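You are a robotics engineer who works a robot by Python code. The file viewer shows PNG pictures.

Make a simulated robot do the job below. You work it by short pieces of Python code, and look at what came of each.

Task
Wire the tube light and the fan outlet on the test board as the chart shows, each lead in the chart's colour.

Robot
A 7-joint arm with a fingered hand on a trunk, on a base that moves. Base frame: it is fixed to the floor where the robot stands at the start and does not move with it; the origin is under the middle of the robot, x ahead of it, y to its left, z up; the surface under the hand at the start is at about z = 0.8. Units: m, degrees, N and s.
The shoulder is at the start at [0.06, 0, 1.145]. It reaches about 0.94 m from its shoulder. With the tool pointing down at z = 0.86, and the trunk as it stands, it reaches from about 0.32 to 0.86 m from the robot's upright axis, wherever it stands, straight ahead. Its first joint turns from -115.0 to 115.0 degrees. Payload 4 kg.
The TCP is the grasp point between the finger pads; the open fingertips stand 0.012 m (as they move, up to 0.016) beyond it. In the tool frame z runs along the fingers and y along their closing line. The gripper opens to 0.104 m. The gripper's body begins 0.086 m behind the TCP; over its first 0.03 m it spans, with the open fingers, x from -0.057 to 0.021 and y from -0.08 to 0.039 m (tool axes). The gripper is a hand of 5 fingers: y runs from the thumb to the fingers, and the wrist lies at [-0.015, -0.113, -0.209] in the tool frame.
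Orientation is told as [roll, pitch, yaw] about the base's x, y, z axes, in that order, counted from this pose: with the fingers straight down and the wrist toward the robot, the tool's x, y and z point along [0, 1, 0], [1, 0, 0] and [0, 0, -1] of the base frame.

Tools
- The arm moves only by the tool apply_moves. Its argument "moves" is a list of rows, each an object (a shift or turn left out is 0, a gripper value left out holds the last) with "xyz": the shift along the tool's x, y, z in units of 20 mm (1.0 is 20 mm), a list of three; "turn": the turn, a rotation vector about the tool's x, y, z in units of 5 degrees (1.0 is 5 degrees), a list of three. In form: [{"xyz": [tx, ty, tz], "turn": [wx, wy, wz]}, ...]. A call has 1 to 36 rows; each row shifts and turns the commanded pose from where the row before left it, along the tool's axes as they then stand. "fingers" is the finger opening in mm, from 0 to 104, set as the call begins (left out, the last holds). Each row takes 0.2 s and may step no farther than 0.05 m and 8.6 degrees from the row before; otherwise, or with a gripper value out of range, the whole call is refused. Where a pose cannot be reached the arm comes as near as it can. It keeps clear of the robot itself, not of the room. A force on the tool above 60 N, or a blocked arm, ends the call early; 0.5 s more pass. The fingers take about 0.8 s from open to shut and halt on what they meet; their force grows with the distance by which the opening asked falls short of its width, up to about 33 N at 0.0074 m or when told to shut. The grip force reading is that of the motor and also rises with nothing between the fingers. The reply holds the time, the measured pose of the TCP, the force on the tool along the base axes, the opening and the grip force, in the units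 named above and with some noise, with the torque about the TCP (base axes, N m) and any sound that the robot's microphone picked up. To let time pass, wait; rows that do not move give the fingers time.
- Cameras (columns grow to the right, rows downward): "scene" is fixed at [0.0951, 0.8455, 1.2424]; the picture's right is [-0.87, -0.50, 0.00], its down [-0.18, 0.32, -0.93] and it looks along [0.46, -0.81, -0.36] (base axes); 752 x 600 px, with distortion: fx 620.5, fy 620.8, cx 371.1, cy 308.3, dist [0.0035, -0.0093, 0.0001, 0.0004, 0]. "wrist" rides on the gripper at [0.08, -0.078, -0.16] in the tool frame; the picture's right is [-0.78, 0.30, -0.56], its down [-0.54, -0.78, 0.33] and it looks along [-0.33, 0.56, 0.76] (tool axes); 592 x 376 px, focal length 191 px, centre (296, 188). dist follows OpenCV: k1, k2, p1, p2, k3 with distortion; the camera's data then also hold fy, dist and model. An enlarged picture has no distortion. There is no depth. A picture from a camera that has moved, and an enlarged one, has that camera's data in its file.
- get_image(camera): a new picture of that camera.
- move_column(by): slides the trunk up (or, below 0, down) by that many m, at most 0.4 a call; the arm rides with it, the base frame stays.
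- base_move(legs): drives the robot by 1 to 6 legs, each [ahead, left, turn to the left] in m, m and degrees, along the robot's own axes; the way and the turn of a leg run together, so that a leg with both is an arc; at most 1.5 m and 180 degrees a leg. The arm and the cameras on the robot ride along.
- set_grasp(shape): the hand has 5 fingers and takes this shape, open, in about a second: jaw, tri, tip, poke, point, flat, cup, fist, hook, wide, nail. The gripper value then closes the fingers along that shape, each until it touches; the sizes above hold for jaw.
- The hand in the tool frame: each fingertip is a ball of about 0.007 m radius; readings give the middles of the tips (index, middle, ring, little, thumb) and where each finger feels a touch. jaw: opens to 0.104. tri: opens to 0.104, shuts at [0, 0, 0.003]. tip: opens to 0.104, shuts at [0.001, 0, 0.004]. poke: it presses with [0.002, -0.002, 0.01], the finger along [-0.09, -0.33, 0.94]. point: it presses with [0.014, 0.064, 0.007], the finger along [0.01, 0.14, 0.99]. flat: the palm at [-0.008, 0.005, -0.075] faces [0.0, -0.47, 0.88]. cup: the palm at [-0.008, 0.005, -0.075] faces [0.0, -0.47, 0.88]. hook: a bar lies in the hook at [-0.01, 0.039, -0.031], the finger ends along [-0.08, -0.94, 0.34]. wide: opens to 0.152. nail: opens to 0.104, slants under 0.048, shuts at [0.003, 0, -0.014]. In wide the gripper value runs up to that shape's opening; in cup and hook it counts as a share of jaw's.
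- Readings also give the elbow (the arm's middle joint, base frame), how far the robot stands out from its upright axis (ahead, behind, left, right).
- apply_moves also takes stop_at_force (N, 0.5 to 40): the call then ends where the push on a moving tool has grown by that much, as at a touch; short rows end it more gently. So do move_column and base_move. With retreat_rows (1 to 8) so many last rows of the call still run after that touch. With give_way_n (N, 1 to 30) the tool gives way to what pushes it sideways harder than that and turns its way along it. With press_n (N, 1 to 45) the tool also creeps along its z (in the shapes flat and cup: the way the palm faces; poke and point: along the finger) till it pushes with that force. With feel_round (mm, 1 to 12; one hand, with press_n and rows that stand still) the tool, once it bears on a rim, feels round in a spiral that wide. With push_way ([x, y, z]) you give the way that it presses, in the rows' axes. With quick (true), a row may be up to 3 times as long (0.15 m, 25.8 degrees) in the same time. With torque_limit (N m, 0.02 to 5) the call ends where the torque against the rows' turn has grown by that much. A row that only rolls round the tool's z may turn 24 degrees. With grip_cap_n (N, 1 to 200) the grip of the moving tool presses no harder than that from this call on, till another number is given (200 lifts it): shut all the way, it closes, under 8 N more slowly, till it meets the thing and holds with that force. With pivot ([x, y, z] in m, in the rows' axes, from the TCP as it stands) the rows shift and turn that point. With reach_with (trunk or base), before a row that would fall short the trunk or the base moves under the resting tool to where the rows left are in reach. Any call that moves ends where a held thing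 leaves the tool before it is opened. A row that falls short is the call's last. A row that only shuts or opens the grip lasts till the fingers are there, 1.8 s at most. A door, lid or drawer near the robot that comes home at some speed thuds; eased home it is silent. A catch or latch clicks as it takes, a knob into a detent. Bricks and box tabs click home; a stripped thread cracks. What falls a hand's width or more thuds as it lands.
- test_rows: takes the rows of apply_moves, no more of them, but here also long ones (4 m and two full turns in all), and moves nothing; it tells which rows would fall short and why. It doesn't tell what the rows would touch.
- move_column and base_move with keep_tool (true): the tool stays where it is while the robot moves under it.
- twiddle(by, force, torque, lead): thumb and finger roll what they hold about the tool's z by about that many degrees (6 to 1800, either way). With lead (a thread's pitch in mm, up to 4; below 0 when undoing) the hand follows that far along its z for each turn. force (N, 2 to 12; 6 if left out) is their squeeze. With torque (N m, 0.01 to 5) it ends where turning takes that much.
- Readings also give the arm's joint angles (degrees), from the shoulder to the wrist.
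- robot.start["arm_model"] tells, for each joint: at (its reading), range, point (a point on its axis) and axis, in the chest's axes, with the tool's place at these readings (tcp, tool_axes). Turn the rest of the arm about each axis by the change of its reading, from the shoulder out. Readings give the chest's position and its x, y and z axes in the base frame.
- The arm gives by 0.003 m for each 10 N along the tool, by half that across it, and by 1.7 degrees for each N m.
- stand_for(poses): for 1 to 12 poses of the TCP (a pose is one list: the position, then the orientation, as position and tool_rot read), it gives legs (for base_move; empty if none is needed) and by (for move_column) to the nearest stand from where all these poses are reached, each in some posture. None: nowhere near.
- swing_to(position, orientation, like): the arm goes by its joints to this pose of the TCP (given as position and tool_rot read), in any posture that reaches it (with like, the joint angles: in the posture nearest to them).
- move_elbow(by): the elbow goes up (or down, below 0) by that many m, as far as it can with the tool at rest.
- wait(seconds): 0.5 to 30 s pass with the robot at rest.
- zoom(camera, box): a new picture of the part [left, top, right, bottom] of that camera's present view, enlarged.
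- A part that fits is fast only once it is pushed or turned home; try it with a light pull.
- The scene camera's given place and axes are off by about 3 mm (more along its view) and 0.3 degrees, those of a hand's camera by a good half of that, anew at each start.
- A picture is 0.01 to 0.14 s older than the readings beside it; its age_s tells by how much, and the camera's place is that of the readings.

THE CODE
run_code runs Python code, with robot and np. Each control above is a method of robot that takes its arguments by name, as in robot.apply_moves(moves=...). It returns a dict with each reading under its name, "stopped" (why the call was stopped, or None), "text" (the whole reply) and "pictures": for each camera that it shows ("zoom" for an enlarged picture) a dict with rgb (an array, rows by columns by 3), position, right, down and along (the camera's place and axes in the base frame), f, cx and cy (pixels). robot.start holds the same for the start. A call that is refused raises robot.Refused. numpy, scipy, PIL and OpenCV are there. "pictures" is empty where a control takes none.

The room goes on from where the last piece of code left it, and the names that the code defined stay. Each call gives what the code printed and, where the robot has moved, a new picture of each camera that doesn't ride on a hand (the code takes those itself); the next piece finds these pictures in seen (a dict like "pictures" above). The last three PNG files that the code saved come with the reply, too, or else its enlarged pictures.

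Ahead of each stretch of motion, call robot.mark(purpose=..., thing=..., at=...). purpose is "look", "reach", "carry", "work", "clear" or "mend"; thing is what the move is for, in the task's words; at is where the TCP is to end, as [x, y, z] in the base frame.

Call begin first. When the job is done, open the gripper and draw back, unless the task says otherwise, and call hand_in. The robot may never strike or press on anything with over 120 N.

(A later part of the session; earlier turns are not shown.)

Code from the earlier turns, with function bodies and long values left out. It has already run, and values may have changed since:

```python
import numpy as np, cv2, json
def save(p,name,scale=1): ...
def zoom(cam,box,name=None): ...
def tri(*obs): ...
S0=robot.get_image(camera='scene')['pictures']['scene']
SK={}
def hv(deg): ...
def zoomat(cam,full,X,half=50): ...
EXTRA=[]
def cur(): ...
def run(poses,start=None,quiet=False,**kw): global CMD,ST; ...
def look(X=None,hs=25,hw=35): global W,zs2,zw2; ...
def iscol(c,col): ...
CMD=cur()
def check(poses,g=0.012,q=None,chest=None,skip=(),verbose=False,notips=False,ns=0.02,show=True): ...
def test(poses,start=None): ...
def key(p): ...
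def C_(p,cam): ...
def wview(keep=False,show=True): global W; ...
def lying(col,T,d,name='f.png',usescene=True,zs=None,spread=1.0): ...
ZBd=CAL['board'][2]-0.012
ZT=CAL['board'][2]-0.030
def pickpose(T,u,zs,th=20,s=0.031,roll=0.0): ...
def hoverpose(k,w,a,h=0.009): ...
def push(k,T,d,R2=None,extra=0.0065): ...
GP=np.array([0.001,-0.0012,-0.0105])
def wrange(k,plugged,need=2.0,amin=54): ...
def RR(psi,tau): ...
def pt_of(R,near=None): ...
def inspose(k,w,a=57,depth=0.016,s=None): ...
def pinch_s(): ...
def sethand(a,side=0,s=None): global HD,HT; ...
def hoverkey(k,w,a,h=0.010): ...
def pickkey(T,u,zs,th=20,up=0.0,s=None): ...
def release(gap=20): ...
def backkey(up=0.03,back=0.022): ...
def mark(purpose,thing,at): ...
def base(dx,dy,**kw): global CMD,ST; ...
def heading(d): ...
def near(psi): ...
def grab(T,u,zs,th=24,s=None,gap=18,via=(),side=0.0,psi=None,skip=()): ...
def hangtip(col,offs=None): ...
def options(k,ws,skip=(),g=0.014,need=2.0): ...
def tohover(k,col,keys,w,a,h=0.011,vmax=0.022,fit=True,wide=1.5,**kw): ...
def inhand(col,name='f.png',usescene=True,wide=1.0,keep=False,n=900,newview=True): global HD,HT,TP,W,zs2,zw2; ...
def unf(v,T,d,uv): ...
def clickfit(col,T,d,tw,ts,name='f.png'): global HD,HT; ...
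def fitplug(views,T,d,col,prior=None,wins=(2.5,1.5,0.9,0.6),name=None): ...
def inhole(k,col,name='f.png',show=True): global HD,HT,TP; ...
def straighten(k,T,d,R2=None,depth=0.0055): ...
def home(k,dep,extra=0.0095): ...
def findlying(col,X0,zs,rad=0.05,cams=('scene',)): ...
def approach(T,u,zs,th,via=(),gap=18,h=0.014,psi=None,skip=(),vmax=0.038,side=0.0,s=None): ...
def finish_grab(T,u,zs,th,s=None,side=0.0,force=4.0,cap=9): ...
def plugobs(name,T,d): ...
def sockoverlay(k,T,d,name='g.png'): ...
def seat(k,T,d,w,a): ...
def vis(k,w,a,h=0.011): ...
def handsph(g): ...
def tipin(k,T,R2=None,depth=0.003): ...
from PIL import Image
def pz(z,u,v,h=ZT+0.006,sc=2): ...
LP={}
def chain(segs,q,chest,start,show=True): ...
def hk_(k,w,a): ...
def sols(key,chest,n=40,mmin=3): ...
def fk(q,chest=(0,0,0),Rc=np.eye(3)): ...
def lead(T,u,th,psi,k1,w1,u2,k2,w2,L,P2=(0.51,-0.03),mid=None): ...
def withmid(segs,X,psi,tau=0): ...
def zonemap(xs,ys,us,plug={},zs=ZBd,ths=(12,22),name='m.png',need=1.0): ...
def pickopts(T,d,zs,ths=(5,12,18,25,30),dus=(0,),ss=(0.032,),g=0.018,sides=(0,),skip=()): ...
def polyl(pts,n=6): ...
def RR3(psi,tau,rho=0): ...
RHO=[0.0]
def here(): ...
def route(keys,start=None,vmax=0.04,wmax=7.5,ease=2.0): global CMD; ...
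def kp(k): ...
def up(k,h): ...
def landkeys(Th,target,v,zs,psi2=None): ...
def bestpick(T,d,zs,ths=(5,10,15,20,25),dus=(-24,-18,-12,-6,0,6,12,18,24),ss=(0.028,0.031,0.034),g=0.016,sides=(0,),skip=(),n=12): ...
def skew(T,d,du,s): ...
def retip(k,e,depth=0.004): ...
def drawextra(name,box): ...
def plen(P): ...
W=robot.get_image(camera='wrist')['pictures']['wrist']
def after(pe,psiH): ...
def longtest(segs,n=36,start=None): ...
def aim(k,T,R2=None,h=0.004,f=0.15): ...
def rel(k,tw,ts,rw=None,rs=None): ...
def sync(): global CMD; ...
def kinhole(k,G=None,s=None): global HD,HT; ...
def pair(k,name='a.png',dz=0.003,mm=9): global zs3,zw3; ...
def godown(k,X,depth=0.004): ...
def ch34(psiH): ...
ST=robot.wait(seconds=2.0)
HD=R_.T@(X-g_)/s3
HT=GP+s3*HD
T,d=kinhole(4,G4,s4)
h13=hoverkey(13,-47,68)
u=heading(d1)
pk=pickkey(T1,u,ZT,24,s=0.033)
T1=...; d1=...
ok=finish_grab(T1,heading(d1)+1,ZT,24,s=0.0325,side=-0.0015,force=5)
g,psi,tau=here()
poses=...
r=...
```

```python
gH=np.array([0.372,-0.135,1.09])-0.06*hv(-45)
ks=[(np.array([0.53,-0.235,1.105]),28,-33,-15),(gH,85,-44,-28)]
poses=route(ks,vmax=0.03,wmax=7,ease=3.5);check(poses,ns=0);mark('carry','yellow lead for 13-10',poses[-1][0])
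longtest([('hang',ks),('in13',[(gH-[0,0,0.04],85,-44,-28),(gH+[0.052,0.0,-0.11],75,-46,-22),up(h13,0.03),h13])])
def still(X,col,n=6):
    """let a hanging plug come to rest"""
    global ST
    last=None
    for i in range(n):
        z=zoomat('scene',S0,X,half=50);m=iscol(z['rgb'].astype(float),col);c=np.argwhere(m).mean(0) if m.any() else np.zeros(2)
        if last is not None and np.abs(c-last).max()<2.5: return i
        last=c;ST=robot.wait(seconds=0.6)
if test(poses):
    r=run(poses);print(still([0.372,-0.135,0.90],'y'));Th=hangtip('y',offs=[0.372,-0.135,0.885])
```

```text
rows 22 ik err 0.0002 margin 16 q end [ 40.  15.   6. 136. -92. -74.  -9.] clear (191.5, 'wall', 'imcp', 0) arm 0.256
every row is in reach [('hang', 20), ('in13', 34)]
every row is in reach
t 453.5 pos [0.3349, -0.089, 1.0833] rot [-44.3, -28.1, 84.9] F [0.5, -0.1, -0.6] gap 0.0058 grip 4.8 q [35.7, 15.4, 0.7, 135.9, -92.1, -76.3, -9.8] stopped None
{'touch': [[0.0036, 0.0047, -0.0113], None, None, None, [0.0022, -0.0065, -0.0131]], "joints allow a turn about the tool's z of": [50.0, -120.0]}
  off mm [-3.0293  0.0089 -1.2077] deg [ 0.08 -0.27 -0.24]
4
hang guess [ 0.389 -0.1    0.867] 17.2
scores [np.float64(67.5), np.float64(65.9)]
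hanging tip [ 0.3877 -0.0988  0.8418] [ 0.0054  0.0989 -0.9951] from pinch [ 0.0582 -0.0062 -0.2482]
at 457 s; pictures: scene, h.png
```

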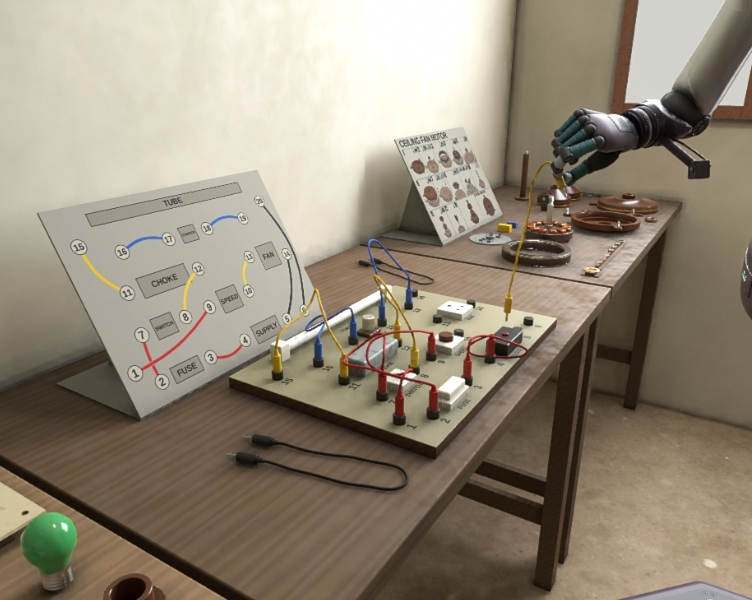

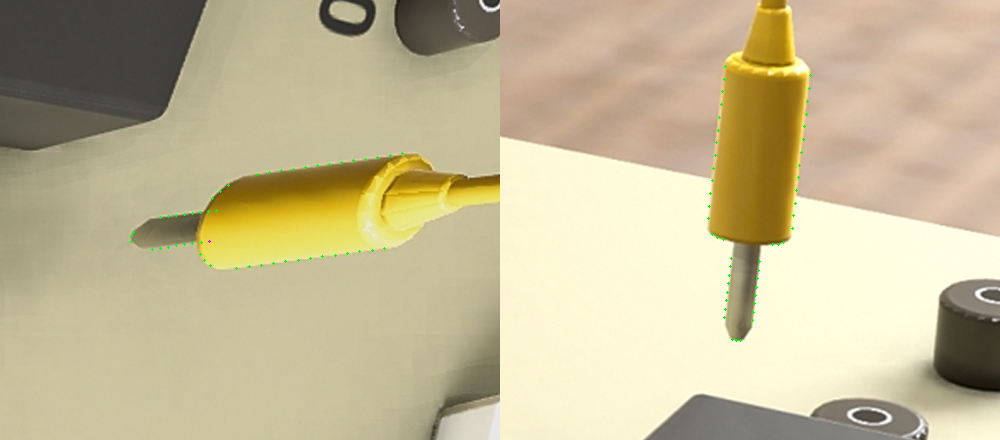

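```python
import inspect
names=[n for n,v in list(globals().items()) if inspect.isfunction(v)]
print(names)
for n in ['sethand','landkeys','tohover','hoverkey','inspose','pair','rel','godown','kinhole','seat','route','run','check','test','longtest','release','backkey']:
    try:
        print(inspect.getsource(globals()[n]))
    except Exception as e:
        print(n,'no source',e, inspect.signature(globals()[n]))
```

```text
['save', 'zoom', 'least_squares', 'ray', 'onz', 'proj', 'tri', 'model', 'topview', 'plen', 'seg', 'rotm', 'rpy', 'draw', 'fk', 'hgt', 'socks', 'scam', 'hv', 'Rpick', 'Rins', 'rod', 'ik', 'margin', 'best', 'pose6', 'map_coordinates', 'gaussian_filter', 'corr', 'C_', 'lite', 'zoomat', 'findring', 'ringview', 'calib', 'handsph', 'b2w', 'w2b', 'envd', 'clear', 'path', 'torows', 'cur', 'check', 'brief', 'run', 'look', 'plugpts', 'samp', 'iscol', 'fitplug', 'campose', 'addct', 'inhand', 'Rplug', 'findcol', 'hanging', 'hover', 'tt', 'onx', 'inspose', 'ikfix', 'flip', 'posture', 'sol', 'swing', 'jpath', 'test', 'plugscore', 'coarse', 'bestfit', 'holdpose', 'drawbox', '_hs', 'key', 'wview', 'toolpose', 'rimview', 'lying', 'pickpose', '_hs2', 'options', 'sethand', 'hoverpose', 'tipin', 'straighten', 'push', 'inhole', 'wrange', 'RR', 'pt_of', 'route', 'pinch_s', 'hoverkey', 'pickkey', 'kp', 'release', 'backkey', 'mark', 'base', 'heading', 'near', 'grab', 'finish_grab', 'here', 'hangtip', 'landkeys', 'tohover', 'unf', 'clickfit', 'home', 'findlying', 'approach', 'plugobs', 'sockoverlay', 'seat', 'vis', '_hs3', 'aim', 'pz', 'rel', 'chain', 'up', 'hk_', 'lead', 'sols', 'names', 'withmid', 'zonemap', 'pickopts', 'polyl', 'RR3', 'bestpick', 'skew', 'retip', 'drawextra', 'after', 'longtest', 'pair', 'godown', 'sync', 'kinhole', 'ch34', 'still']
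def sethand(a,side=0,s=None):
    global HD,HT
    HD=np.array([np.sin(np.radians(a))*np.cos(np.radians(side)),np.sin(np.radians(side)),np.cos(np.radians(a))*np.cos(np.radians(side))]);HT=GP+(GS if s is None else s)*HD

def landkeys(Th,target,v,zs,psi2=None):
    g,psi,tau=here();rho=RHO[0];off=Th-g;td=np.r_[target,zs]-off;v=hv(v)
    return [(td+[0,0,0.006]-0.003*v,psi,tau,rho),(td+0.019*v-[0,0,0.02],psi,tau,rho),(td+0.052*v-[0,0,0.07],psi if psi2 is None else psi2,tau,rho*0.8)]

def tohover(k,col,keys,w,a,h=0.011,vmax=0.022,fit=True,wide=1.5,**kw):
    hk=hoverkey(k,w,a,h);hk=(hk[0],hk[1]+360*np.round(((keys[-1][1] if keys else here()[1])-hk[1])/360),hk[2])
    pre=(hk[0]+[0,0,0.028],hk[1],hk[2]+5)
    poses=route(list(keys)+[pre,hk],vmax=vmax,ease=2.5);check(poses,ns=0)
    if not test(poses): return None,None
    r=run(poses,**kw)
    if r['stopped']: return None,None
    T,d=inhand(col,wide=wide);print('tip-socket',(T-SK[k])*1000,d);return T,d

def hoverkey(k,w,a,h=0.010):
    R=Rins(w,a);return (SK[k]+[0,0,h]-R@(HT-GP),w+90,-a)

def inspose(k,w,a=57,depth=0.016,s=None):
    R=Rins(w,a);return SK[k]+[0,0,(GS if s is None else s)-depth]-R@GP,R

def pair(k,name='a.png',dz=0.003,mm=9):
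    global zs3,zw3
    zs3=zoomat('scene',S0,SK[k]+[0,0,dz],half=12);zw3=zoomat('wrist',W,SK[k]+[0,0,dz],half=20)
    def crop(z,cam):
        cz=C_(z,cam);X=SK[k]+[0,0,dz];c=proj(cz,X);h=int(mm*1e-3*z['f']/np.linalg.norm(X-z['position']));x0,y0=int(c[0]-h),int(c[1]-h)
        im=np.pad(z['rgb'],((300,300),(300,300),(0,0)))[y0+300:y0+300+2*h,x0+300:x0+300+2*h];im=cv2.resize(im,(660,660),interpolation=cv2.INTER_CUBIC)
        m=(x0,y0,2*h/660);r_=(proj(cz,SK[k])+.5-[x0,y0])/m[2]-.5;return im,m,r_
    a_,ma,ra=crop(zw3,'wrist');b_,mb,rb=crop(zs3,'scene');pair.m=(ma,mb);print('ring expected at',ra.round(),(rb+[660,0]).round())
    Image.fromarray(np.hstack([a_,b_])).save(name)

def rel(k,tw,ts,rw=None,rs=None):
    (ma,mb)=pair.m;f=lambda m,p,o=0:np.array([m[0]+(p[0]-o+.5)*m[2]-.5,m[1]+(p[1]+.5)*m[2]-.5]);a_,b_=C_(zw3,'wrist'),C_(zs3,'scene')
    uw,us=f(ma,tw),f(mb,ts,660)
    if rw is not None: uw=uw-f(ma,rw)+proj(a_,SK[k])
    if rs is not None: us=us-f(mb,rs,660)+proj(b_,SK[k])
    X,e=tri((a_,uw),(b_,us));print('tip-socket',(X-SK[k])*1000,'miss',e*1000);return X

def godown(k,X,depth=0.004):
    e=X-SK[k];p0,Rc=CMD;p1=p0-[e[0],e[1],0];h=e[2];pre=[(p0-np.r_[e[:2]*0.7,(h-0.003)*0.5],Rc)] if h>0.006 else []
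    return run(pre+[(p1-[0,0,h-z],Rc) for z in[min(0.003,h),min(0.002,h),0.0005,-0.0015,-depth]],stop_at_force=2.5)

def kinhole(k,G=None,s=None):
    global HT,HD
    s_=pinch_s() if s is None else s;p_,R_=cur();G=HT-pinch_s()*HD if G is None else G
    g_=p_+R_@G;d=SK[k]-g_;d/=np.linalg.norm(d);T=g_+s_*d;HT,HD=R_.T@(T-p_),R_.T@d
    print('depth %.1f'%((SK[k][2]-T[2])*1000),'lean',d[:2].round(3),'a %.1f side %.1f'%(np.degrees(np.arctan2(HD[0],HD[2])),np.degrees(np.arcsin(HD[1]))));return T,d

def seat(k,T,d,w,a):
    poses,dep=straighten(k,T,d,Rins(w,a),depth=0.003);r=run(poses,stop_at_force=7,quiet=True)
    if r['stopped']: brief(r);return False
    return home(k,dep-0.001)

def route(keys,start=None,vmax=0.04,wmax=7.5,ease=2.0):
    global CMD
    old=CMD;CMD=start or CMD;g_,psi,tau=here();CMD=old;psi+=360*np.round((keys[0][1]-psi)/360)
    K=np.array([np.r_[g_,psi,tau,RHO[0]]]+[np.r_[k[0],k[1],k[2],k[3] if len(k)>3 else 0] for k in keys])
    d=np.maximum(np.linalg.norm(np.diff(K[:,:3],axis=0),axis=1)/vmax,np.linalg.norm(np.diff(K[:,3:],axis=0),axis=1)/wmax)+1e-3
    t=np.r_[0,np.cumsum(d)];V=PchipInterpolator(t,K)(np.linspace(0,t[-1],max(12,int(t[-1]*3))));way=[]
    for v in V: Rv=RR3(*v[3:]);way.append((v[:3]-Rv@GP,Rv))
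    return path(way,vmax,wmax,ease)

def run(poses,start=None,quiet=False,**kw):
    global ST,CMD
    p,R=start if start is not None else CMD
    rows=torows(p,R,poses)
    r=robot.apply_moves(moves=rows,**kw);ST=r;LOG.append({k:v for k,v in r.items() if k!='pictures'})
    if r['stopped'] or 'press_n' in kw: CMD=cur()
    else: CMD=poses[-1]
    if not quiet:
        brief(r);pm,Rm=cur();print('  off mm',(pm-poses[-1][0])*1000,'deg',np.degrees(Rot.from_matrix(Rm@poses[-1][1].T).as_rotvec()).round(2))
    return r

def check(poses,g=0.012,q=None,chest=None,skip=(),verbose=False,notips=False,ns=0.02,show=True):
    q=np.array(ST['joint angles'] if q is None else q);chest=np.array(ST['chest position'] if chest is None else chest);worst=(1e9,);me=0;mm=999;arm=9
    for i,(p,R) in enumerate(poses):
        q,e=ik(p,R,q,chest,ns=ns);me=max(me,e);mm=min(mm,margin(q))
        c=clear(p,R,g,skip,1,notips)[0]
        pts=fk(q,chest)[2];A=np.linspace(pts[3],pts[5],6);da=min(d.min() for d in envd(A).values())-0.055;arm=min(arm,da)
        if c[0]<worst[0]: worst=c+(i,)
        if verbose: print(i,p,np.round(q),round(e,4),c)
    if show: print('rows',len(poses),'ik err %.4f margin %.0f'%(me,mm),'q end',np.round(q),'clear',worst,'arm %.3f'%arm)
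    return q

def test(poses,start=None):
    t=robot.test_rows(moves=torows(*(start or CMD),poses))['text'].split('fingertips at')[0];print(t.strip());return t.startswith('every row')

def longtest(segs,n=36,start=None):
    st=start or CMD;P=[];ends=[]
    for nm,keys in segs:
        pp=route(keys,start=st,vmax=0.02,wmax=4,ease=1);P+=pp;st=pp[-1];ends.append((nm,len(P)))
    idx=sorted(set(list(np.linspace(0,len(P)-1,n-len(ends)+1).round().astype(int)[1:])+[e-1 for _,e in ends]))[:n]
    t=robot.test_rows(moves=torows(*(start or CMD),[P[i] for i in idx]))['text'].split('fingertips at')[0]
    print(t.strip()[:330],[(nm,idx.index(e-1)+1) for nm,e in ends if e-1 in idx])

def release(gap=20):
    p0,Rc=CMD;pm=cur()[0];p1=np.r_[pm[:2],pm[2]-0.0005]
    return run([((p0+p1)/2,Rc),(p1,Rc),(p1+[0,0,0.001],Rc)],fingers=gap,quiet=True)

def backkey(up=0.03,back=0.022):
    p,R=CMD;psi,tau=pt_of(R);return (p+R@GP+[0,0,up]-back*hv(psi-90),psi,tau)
at 457 s; pictures: none, as the robot has not moved
```

```python
r=robot.get_image(camera='scene');S0n=r['pictures']['scene'];Image.fromarray(S0n['rgb']).resize((1504,1200),Image.BICUBIC).save('s.png')
wview()
print(here(),RHO,Th,GP,HT,HD)
print({k:np.round(v,3).tolist() for k,v in SK.items()})
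print(EXTRA.keys())
```

```text
rings [5, 10, 13, 20] corr [-0.18  0.45 -0.71 -0.23 -0.34 -0.59] max res 0.3
(array([ 0.3296, -0.0926,  1.09  ]), np.float64(85.0), np.float64(-44.00000000000001)) [np.float64(-28.0)] [ 0.3877 -0.0988  0.8418] [ 0.001  -0.0012 -0.0105] [ 0.0315 -0.0012  0.0006] [0.9397 0.     0.342 ]
{1: [0.413, 0.236, 0.83], 2: [0.382, 0.203, 0.83], 3: [0.378, 0.098, 0.83], 4: [0.374, 0.013, 0.83], 5: [0.37, -0.107, 0.83], 6: [0.367, -0.162, 0.83], 7: [0.462, 0.194, 0.83], 8: [0.458, 0.104, 0.83], 9: [0.456, 0.05, 0.83], 10: [0.452, -0.05, 0.83], 11: [0.531, 0.182, 0.83], 12: [0.525, 0.032, 0.83], 13: [0.51, -0.093, 0.83], 14: [0.486, -0.192, 0.83], 15: [0.623, 0.218, 0.83], 16: [0.595, 0.154, 0.83], 17: [0.591, 0.059, 0.83], 18: [0.588, -0.031, 0.83], 19: [0.584, -0.126, 0.83], 20: [0.606, -0.192, 0.83]}
Traceback (most recent call last):
  File "code217", line 5, in <module>
    print(EXTRA.keys())
          ^^^^^^^^^^
AttributeError: 'list' object has no attribute 'keys'
at 457 s; pictures: s.png
```

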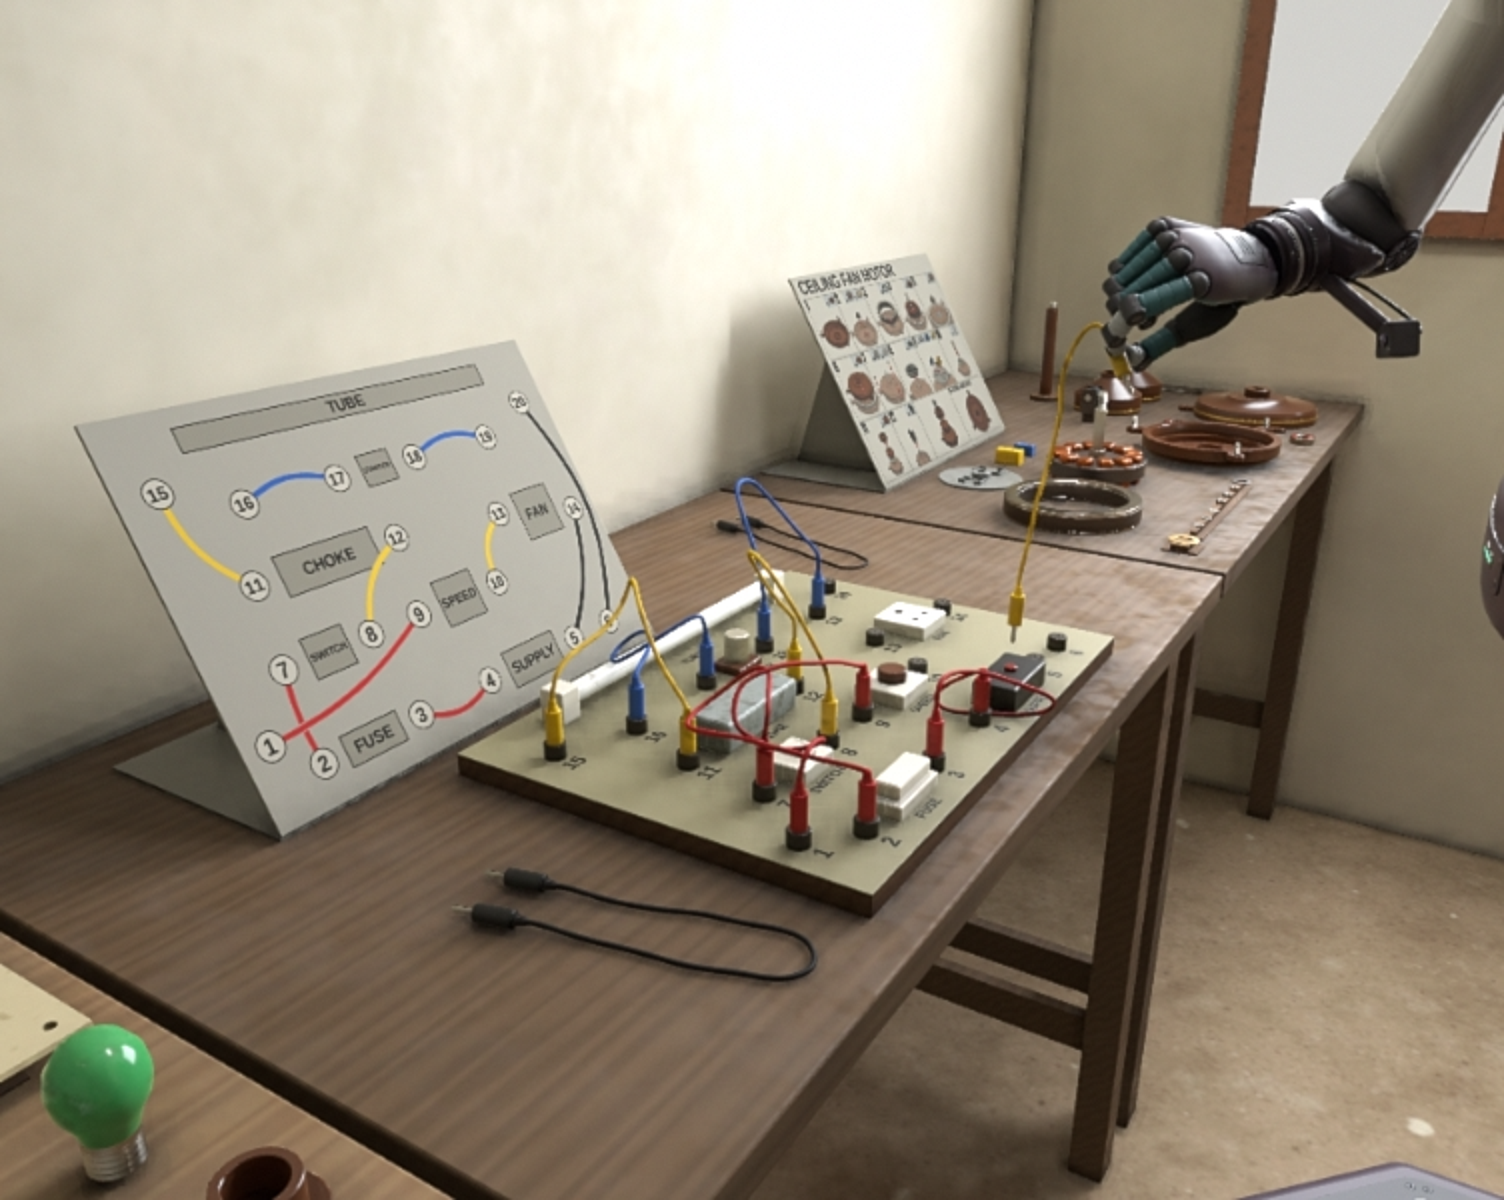

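```python
zonemap(np.arange(0.33,0.62,0.003),np.arange(-0.24,-0.02,0.003),[120,150,180,210,240,270,300,330,0,30,60,90],plug={13:1})
```

```text
u 120 area cm2 159 best (0.411,-0.216) tol 27 mm
u 150 area cm2 151 best (0.417,-0.213) tol 30 mm
u 180 area cm2 161 best (0.423,-0.204) tol 36 mm
u 210 area cm2 151 best (0.429,-0.210) tol 31 mm
u 240 area cm2 131 best (0.426,-0.213) tol 28 mm
u 270 area cm2 133 best (0.396,-0.213) tol 30 mm
u 300 area cm2 139 best (0.405,-0.210) tol 32 mm
u 330 area cm2 161 best (0.411,-0.207) tol 36 mm
u 0 area cm2 182 best (0.417,-0.210) tol 31 mm
u 30 area cm2 162 best (0.426,-0.216) tol 24 mm
u 60 area cm2 146 best (0.432,-0.213) tol 28 mm
u 90 area cm2 143 best (0.405,-0.210) tol 31 mm
at 457 s; pictures: m.png
```

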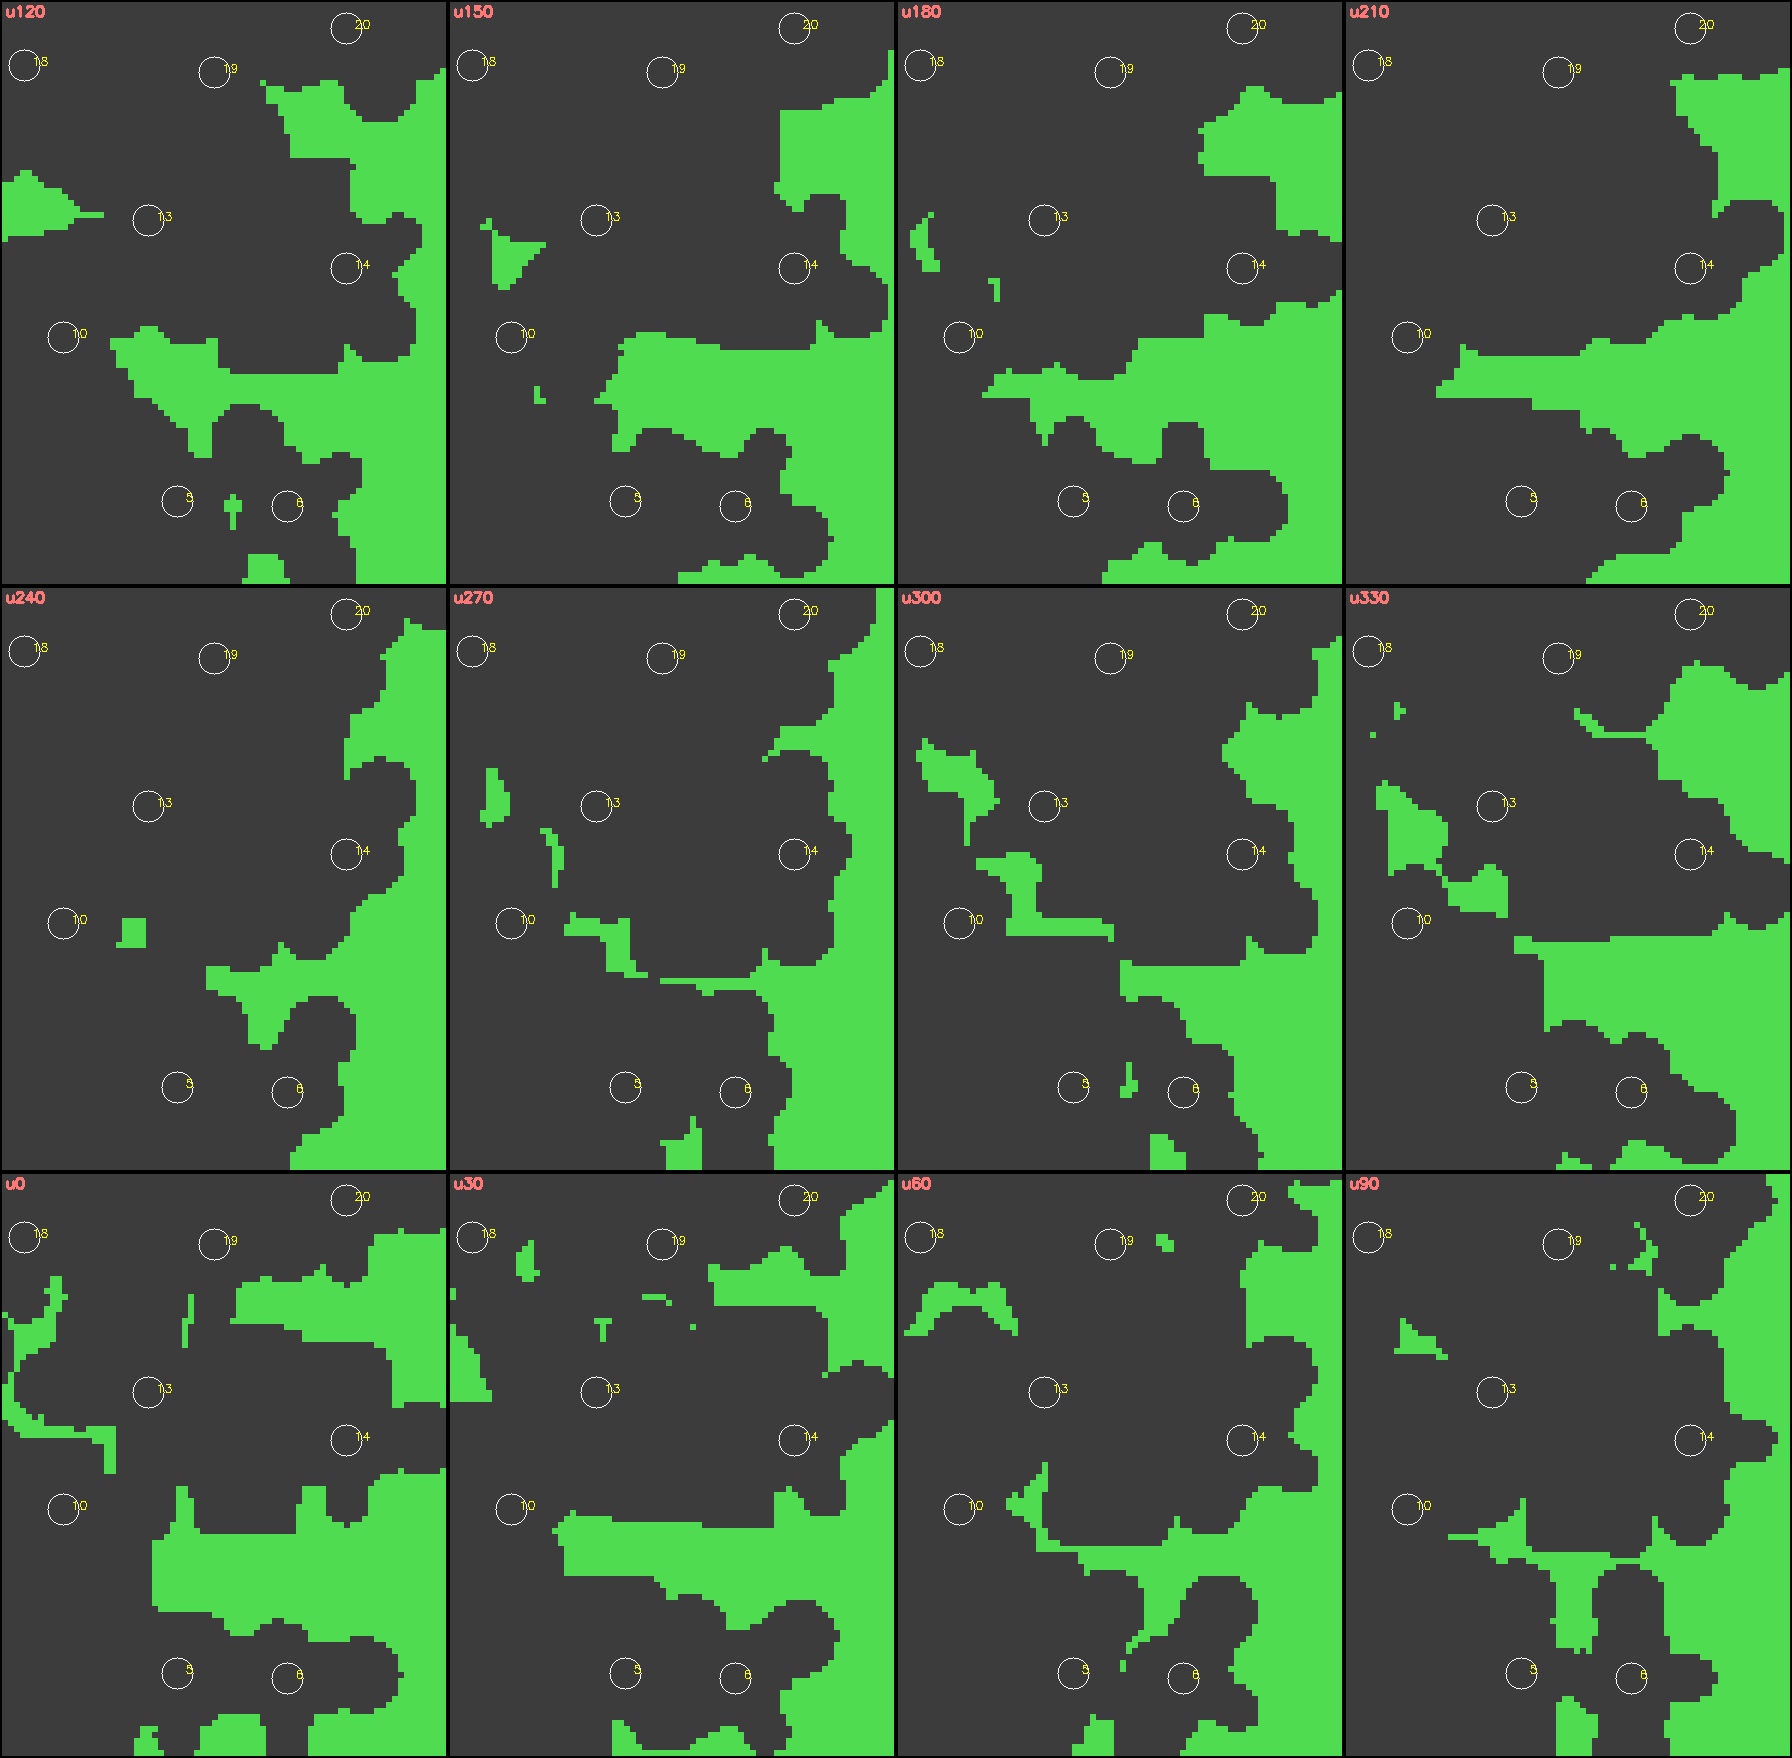

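```python
sethand(80,0,0.034)
g_,psi_,tau_=here()
lk=landkeys(Th,(0.367,-0.136),-3,ZBd,psi2=72)
k0=(g_+[-0.004,-0.028,-0.002],psi_,tau_,-28)
for k in [k0]+lk: print(k)
hk=hoverkey(13,-45,66,0.011);print(hk)
options(13,[-40,-45,-50,-55])
for w in(-40,-45,-50,-55): print(w,vis(13,w,66))
kmid=(np.array([0.435,-0.118,0.945]),58,-54,-10)
poses=route([k0]+lk+[kmid],vmax=0.016,ease=2.5);qe=check(poses,ns=0);test(poses)
longtest([('land',[k0]+lk+[kmid]),('hover',[(hk[0]+[0,0,0.028],hk[1],hk[2]+5),hk])])
```

```text
(array([ 0.3256, -0.1206,  1.088 ]), np.float64(85.0), np.float64(-44.00000000000001), -28)
(array([ 0.3058, -0.1297,  1.0724]), np.float64(85.0), np.float64(-44.00000000000001), np.float64(-28.0))
(array([ 0.3278, -0.1308,  1.0464]), np.float64(85.0), np.float64(-44.00000000000001), np.float64(-28.0))
(array([ 0.3608, -0.1325,  0.9964]), 72, np.float64(-44.00000000000001), np.float64(-22.400000000000002))
(array([ 0.5161, -0.0986,  0.8742]), 45, -66)
13 w -40 final a 69 (3.1, 'table', 'cam') tip-in a 69 (4.0, 'board', 'cam')
13 w -45 final a 64 (3.4, 'board', 'cam') tip-in a 69 (3.2, 'board', 'cam')
13 w -50 final a 63 (3.2, 'r34', 'cam') tip-in a 69 (3.2, 'board', 'cam')
13 w -55 final a 57 (2.1, 'r34', 'cam') tip-in a 63 (3.5, 'r34', 'cam')
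-40 (np.float64(14.9), 'imcp')
-45 (np.float64(13.9), 'back1')
-50 (np.float64(13.6), 'back1')
-55 (np.float64(14.7), 'back1')
rows 18 ik err 0.0002 margin 17 q end [ 16.  43.   7. 132. -25. -62. -61.] clear (103.0, 'supply', 'ttip', 17) arm 0.192
every row is in reach
every row is in reach [('land', 14), ('hover', 21)]
at 457 s; pictures: scene
```

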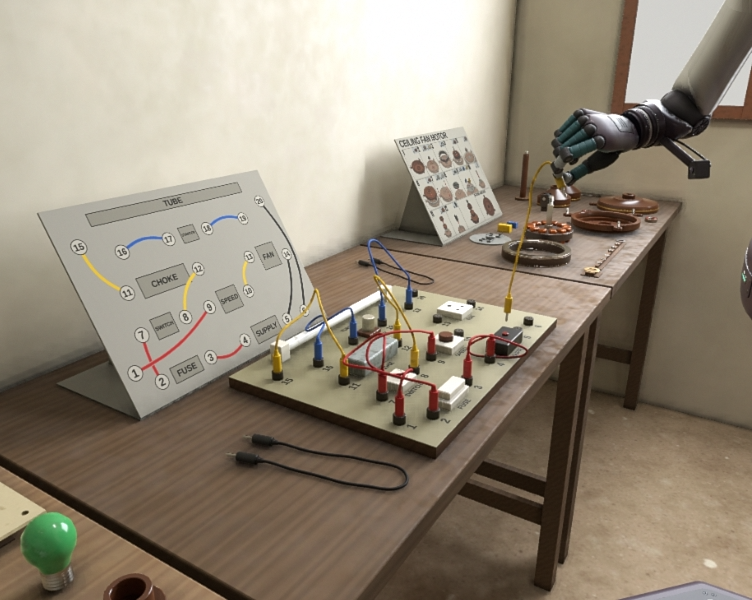

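```python
mark('carry','yellow lead to socket 13',kp(hk)[0])
r=run(poses)
wview(show=False)
z=zoom('scene',[400,200,600,360]);save(z,'z1.png')
Image.fromarray(W['rgb']).resize((1184,752),Image.BICUBIC).save('w.png')
```

```text
t 460.9 pos [0.4412, -0.1207, 0.9396] rot [-54.2, -10.2, 58.0] F [-0.3, -0.8, 0.6] gap 0.0058 grip 4.6 q [17.0, 42.5, 6.9, 132.7, -25.5, -62.8, -60.8] stopped None
{'touch': [[0.003, 0.004, -0.0116], None, None, None, [0.0034, -0.0067, -0.0114]], "joints allow a turn about the tool's z of": [310.0, -60.0]}
  off mm [-2.6221  0.321  -0.3271] deg [ 0.07 -0.27 -0.04]
at 462 s; pictures: scene, z1.png, w.png
```

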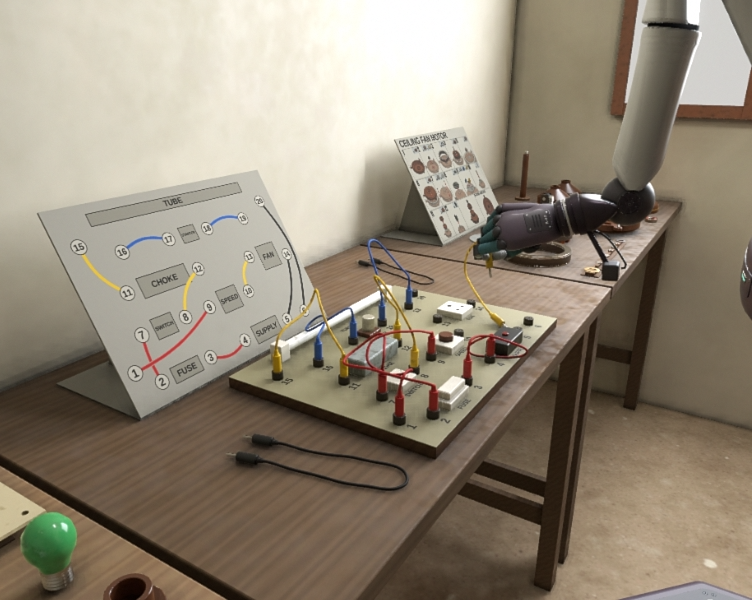

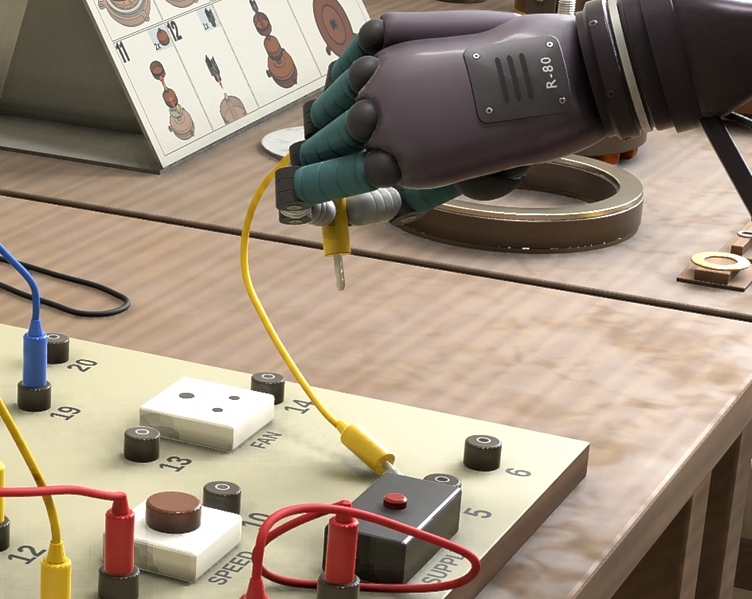

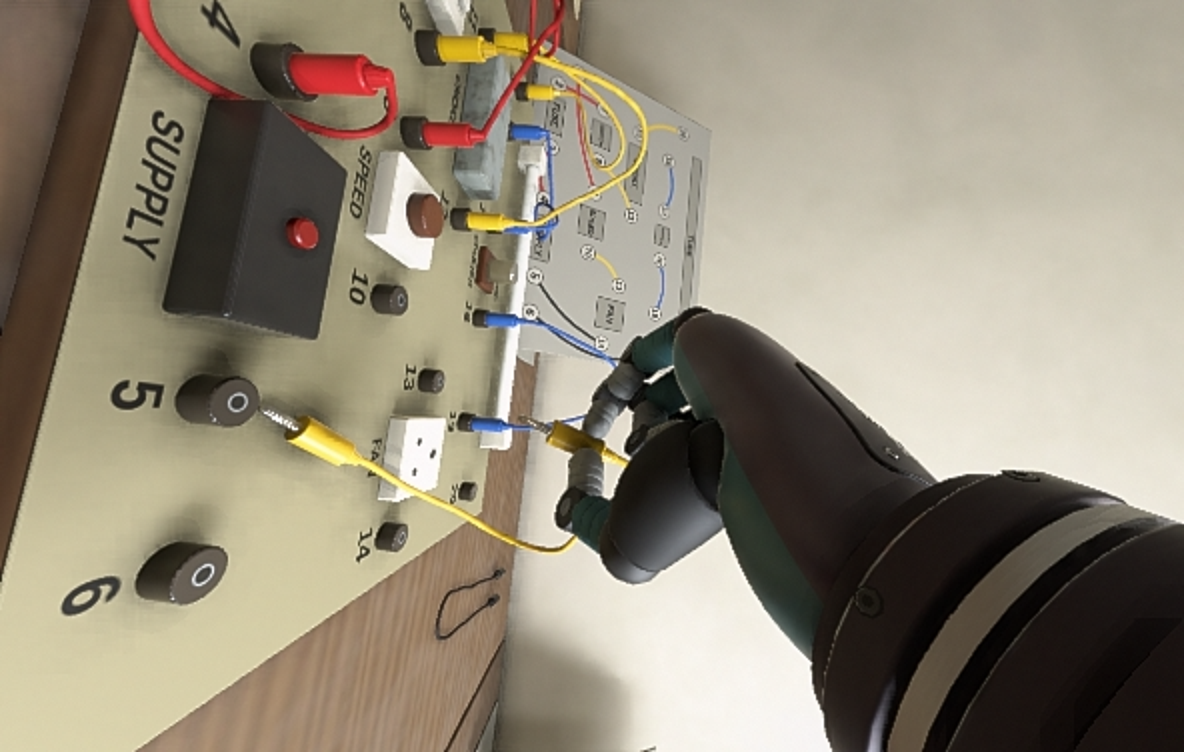

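```python
cz=C_(z,'scene');cw=C_(W,'wrist')
def t2(us,uw): X,e=tri((cz,np.array(us,float)),(cw,np.array(uw,float)/2));return X.round(4),round(e*1000,1)
print('body front',t2((385,464),(294,428)));print('body rear',t2((346,432),(350,455)));print('held tip',t2((340,290),(522,418)))
T,d=inhand('y',wide=1.5);print(T,d)
```

```text
Traceback (most recent call last):
  File "code222", line 3, in <module>
    print('body front',t2((385,464),(294,428)));print('body rear',t2((346,432),(350,455)));print('held tip',t2((340,290),(522,418)))
                       ~~^^^^^^^^^^^^^^^^^^^^^
  File "code222", line 2, in t2
    def t2(us,uw): X,e=tri((cz,np.array(us,float)),(cw,np.array(uw,float)/2));return X.round(4),round(e*1000,1)
                                                                                                ~~~~~^^^^^^^^^^
TypeError: type numpy.ndarray doesn't define __round__ method
at 462 s; pictures: none, as the robot has not moved
```

```python
def t2(us,uw): X,e=tri((cz,np.array(us,float)),(cw,np.array(uw,float)/2));return X.round(4),np.round(e*1000,1)
print('body front',t2((385,464),(294,428)));print('body rear',t2((346,432),(350,455)));print('held tip',t2((340,290),(522,418)))
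# cord by epipolar matching
cs=np.array([(335,423),(310,395),(285,360),(262,320),(247,280),(245,240),(255,200),(272,172),(290,157)],float)
cwp=polyl([(362,462),(410,490),(460,520),(500,540),(540,550),(565,546),(578,537)],20)
for u_ in cs:
    o=[tri((cz,u_),(cw,v_/2)) for v_ in cwp];i=np.argmin([np.abs(e).max() for _,e in o]);print(o[i][0].round(3),np.round(o[i][1]*1000,1))
T,d=inhand('y',wide=1.5);print(T,d)
```

```text
body front (array([ 0.3992, -0.1183,  0.8265]), array([1., 1.]))
body rear (array([ 0.4237, -0.1317,  0.8335]), array([0.2, 0.2]))
held tip (array([ 0.4228, -0.1056,  0.9121]), array([0.8, 0.8]))
[ 0.431 -0.136  0.835] [0.2 0.2]
[ 0.448 -0.148  0.842] [0.2 0.2]
[ 0.466 -0.161  0.852] [0.3 0.3]
[ 0.485 -0.175  0.865] [0.4 0.4]
[ 0.498 -0.187  0.88 ] [0.1 0.1]
[ 0.503 -0.193  0.899] [0.1 0.1]
[ 0.498 -0.191  0.92 ] [0. 0.]
[ 0.485 -0.177  0.94 ] [0.1 0.1]
[ 0.476 -0.175  0.944] [4.4 4.4]
rings [5, 6, 10, 13, 14, 20] corr [-0.2  -0.04  1.4   0.49 -0.05 -0.36] max res 0.5
scores [np.float64(47.1), np.float64(47.0), np.float64(47.0), np.float64(47.1), np.float64(47.0)]
a 78.1 side -3.0 s 36.8 axis off pinch [ 0.1  0.8 -0.5]
[ 0.4221 -0.1055  0.9115] [-0.2857  0.3069 -0.9078]
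at 462 s; pictures: f.png
```

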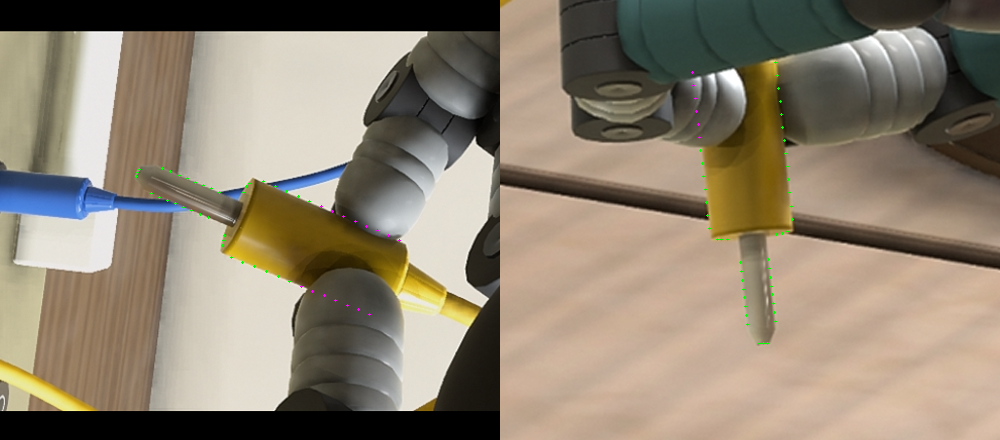

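```python
options(13,[-44,-47,-50])
T,d=tohover(13,'y',[(np.array([0.475,-0.108,0.915]),50,-58,-4)],-46,67,h=0.010,vmax=0.018)
pair(13,dz=0.0045)
```

```text
13 w -44 final a 66 (2.2, 'board', 'cam') tip-in a 70 (3.2, 'board', 'cam')
13 w -47 final a 64 (4.5, 'board', 'cam') tip-in a 70 (3.2, 'board', 'cam')
13 w -50 final a 64 (2.8, 'r34', 'cam') tip-in a 70 (3.2, 'board', 'cam')
rows 9 ik err 0.0001 margin 20 q end [ -4.  61.   5. 113.  16. -67. -82.] clear (11.1, 'supply', 'cam', 8) arm 0.067
every row is in reach
t 464.7 pos [0.5228, -0.1025, 0.8727] rot [-67.3, -0.3, 44.0] F [0.6, 0.5, -0.1] gap 0.0058 grip 5.1 q [-3.8, 60.6, 5.6, 113.3, 15.2, -67.4, -82.2] stopped None
{'touch': [[0.0029, 0.0031, -0.0119], None, None, None, [0.0029, -0.0081, -0.0114]], "joints allow a turn about the tool's z of": [340.0, -240.0]}
  off mm [-1.4296  1.3351 -0.3699] deg [-0.01 -0.42 -0.  ]
rings [10, 14] corr [-0.5   0.5   0.26  0.06  0.02 -0.16] max res 0.2
scores [np.float64(35.8), np.float64(35.8), np.float64(35.8), np.float64(35.8), np.float64(33.8)]
a 77.4 side -0.5 s 37.1 axis off pinch [ 0.3  0.3 -1.5]
tip-socket [-1.577   1.7086  9.3373] [-0.1257  0.1221 -0.9845]
ring expected at [171. 270.] [988. 489.]
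at 465 s; pictures: scene, f.png, a.png
```

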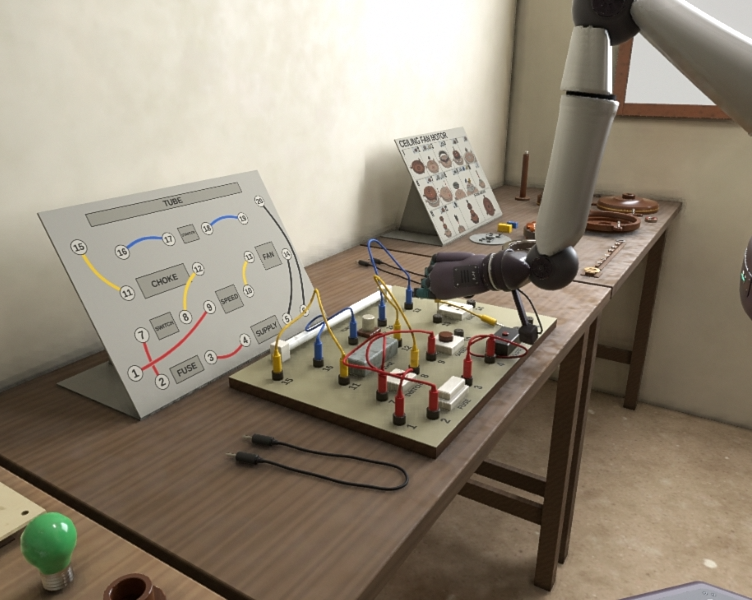

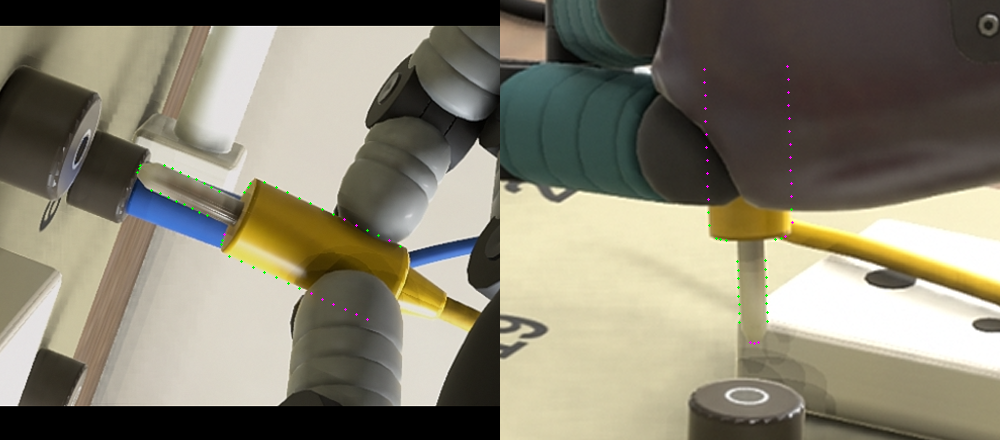

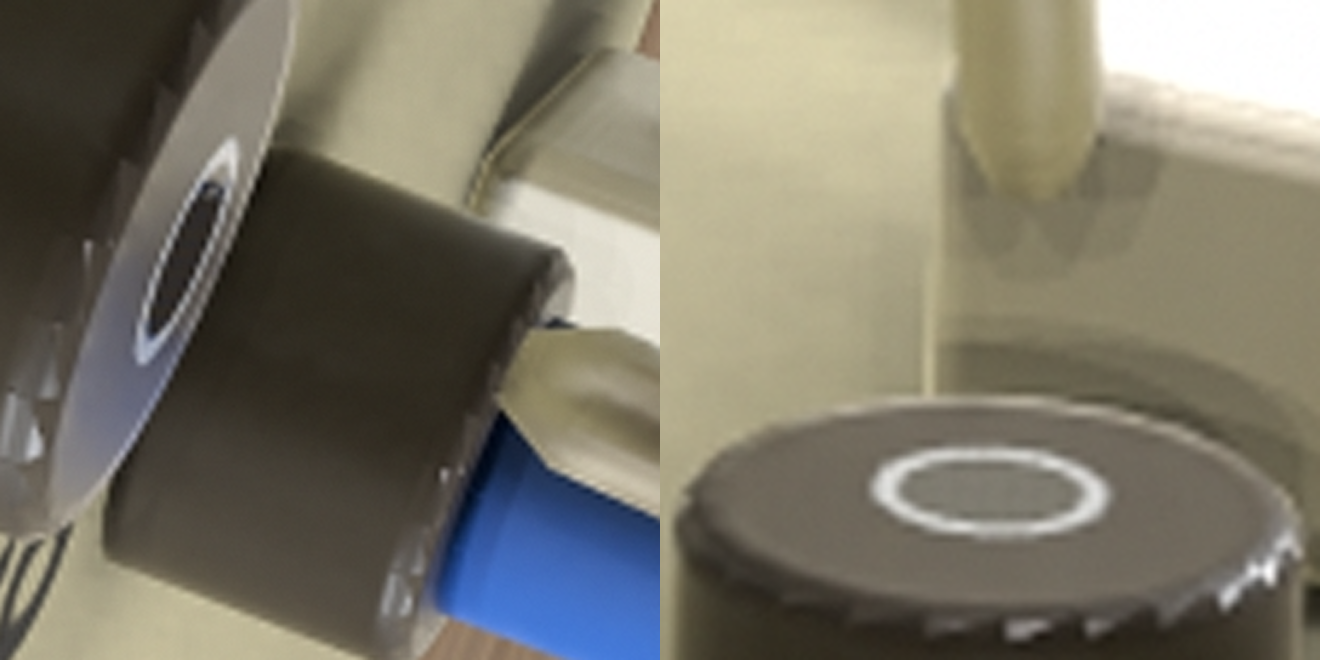

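```python
X=rel(13,(512,364),(1030,193),(187,252),(990,491))
G=HT-pinch_s()*HD; s=pinch_s()
print(np.array(robot.wait(seconds=0.5)['position'])-cur()[0]) if False else None
print('tool from cam',(TP[0]-cur()[0])*1000,'cmd-meas',(CMD[0]-cur()[0])*1000)
```

```text
tip-socket [-1.1852  0.8105  9.1336] miss [0.0115 0.0115]
tool from cam [-0.6927 -0.7223  0.0348] cmd-meas [ 1.4296 -1.3351  0.3699]
at 465 s; pictures: none, as the robot has not moved
```

```python
mark('work','yellow plug into socket 13',inspose(13,-46,64,s=s)[0])
r=godown(13,X,0.0035)
wview(show=False);pair(13)
```

```text
t 466.7 pos [0.5249, -0.1023, 0.8621] rot [-67.3, -0.3, 44.0] F [-0.3, 0.0, 0.6] gap 0.0058 grip 5.2 q [-4.0, 62.7, 5.4, 112.0, 14.9, -68.2, -81.9] stopped None
{'touch': [[0.0028, 0.0042, -0.0118], None, None, None, [0.0028, -0.0067, -0.0118]], "joints allow a turn about the tool's z of": [330.0, -240.0]}
  off mm [-0.5148  2.3456  1.6637] deg [-0.01 -0.42 -0.  ]
ring expected at [224. 290.] [988. 437.]
at 467 s; pictures: scene, a.png
```

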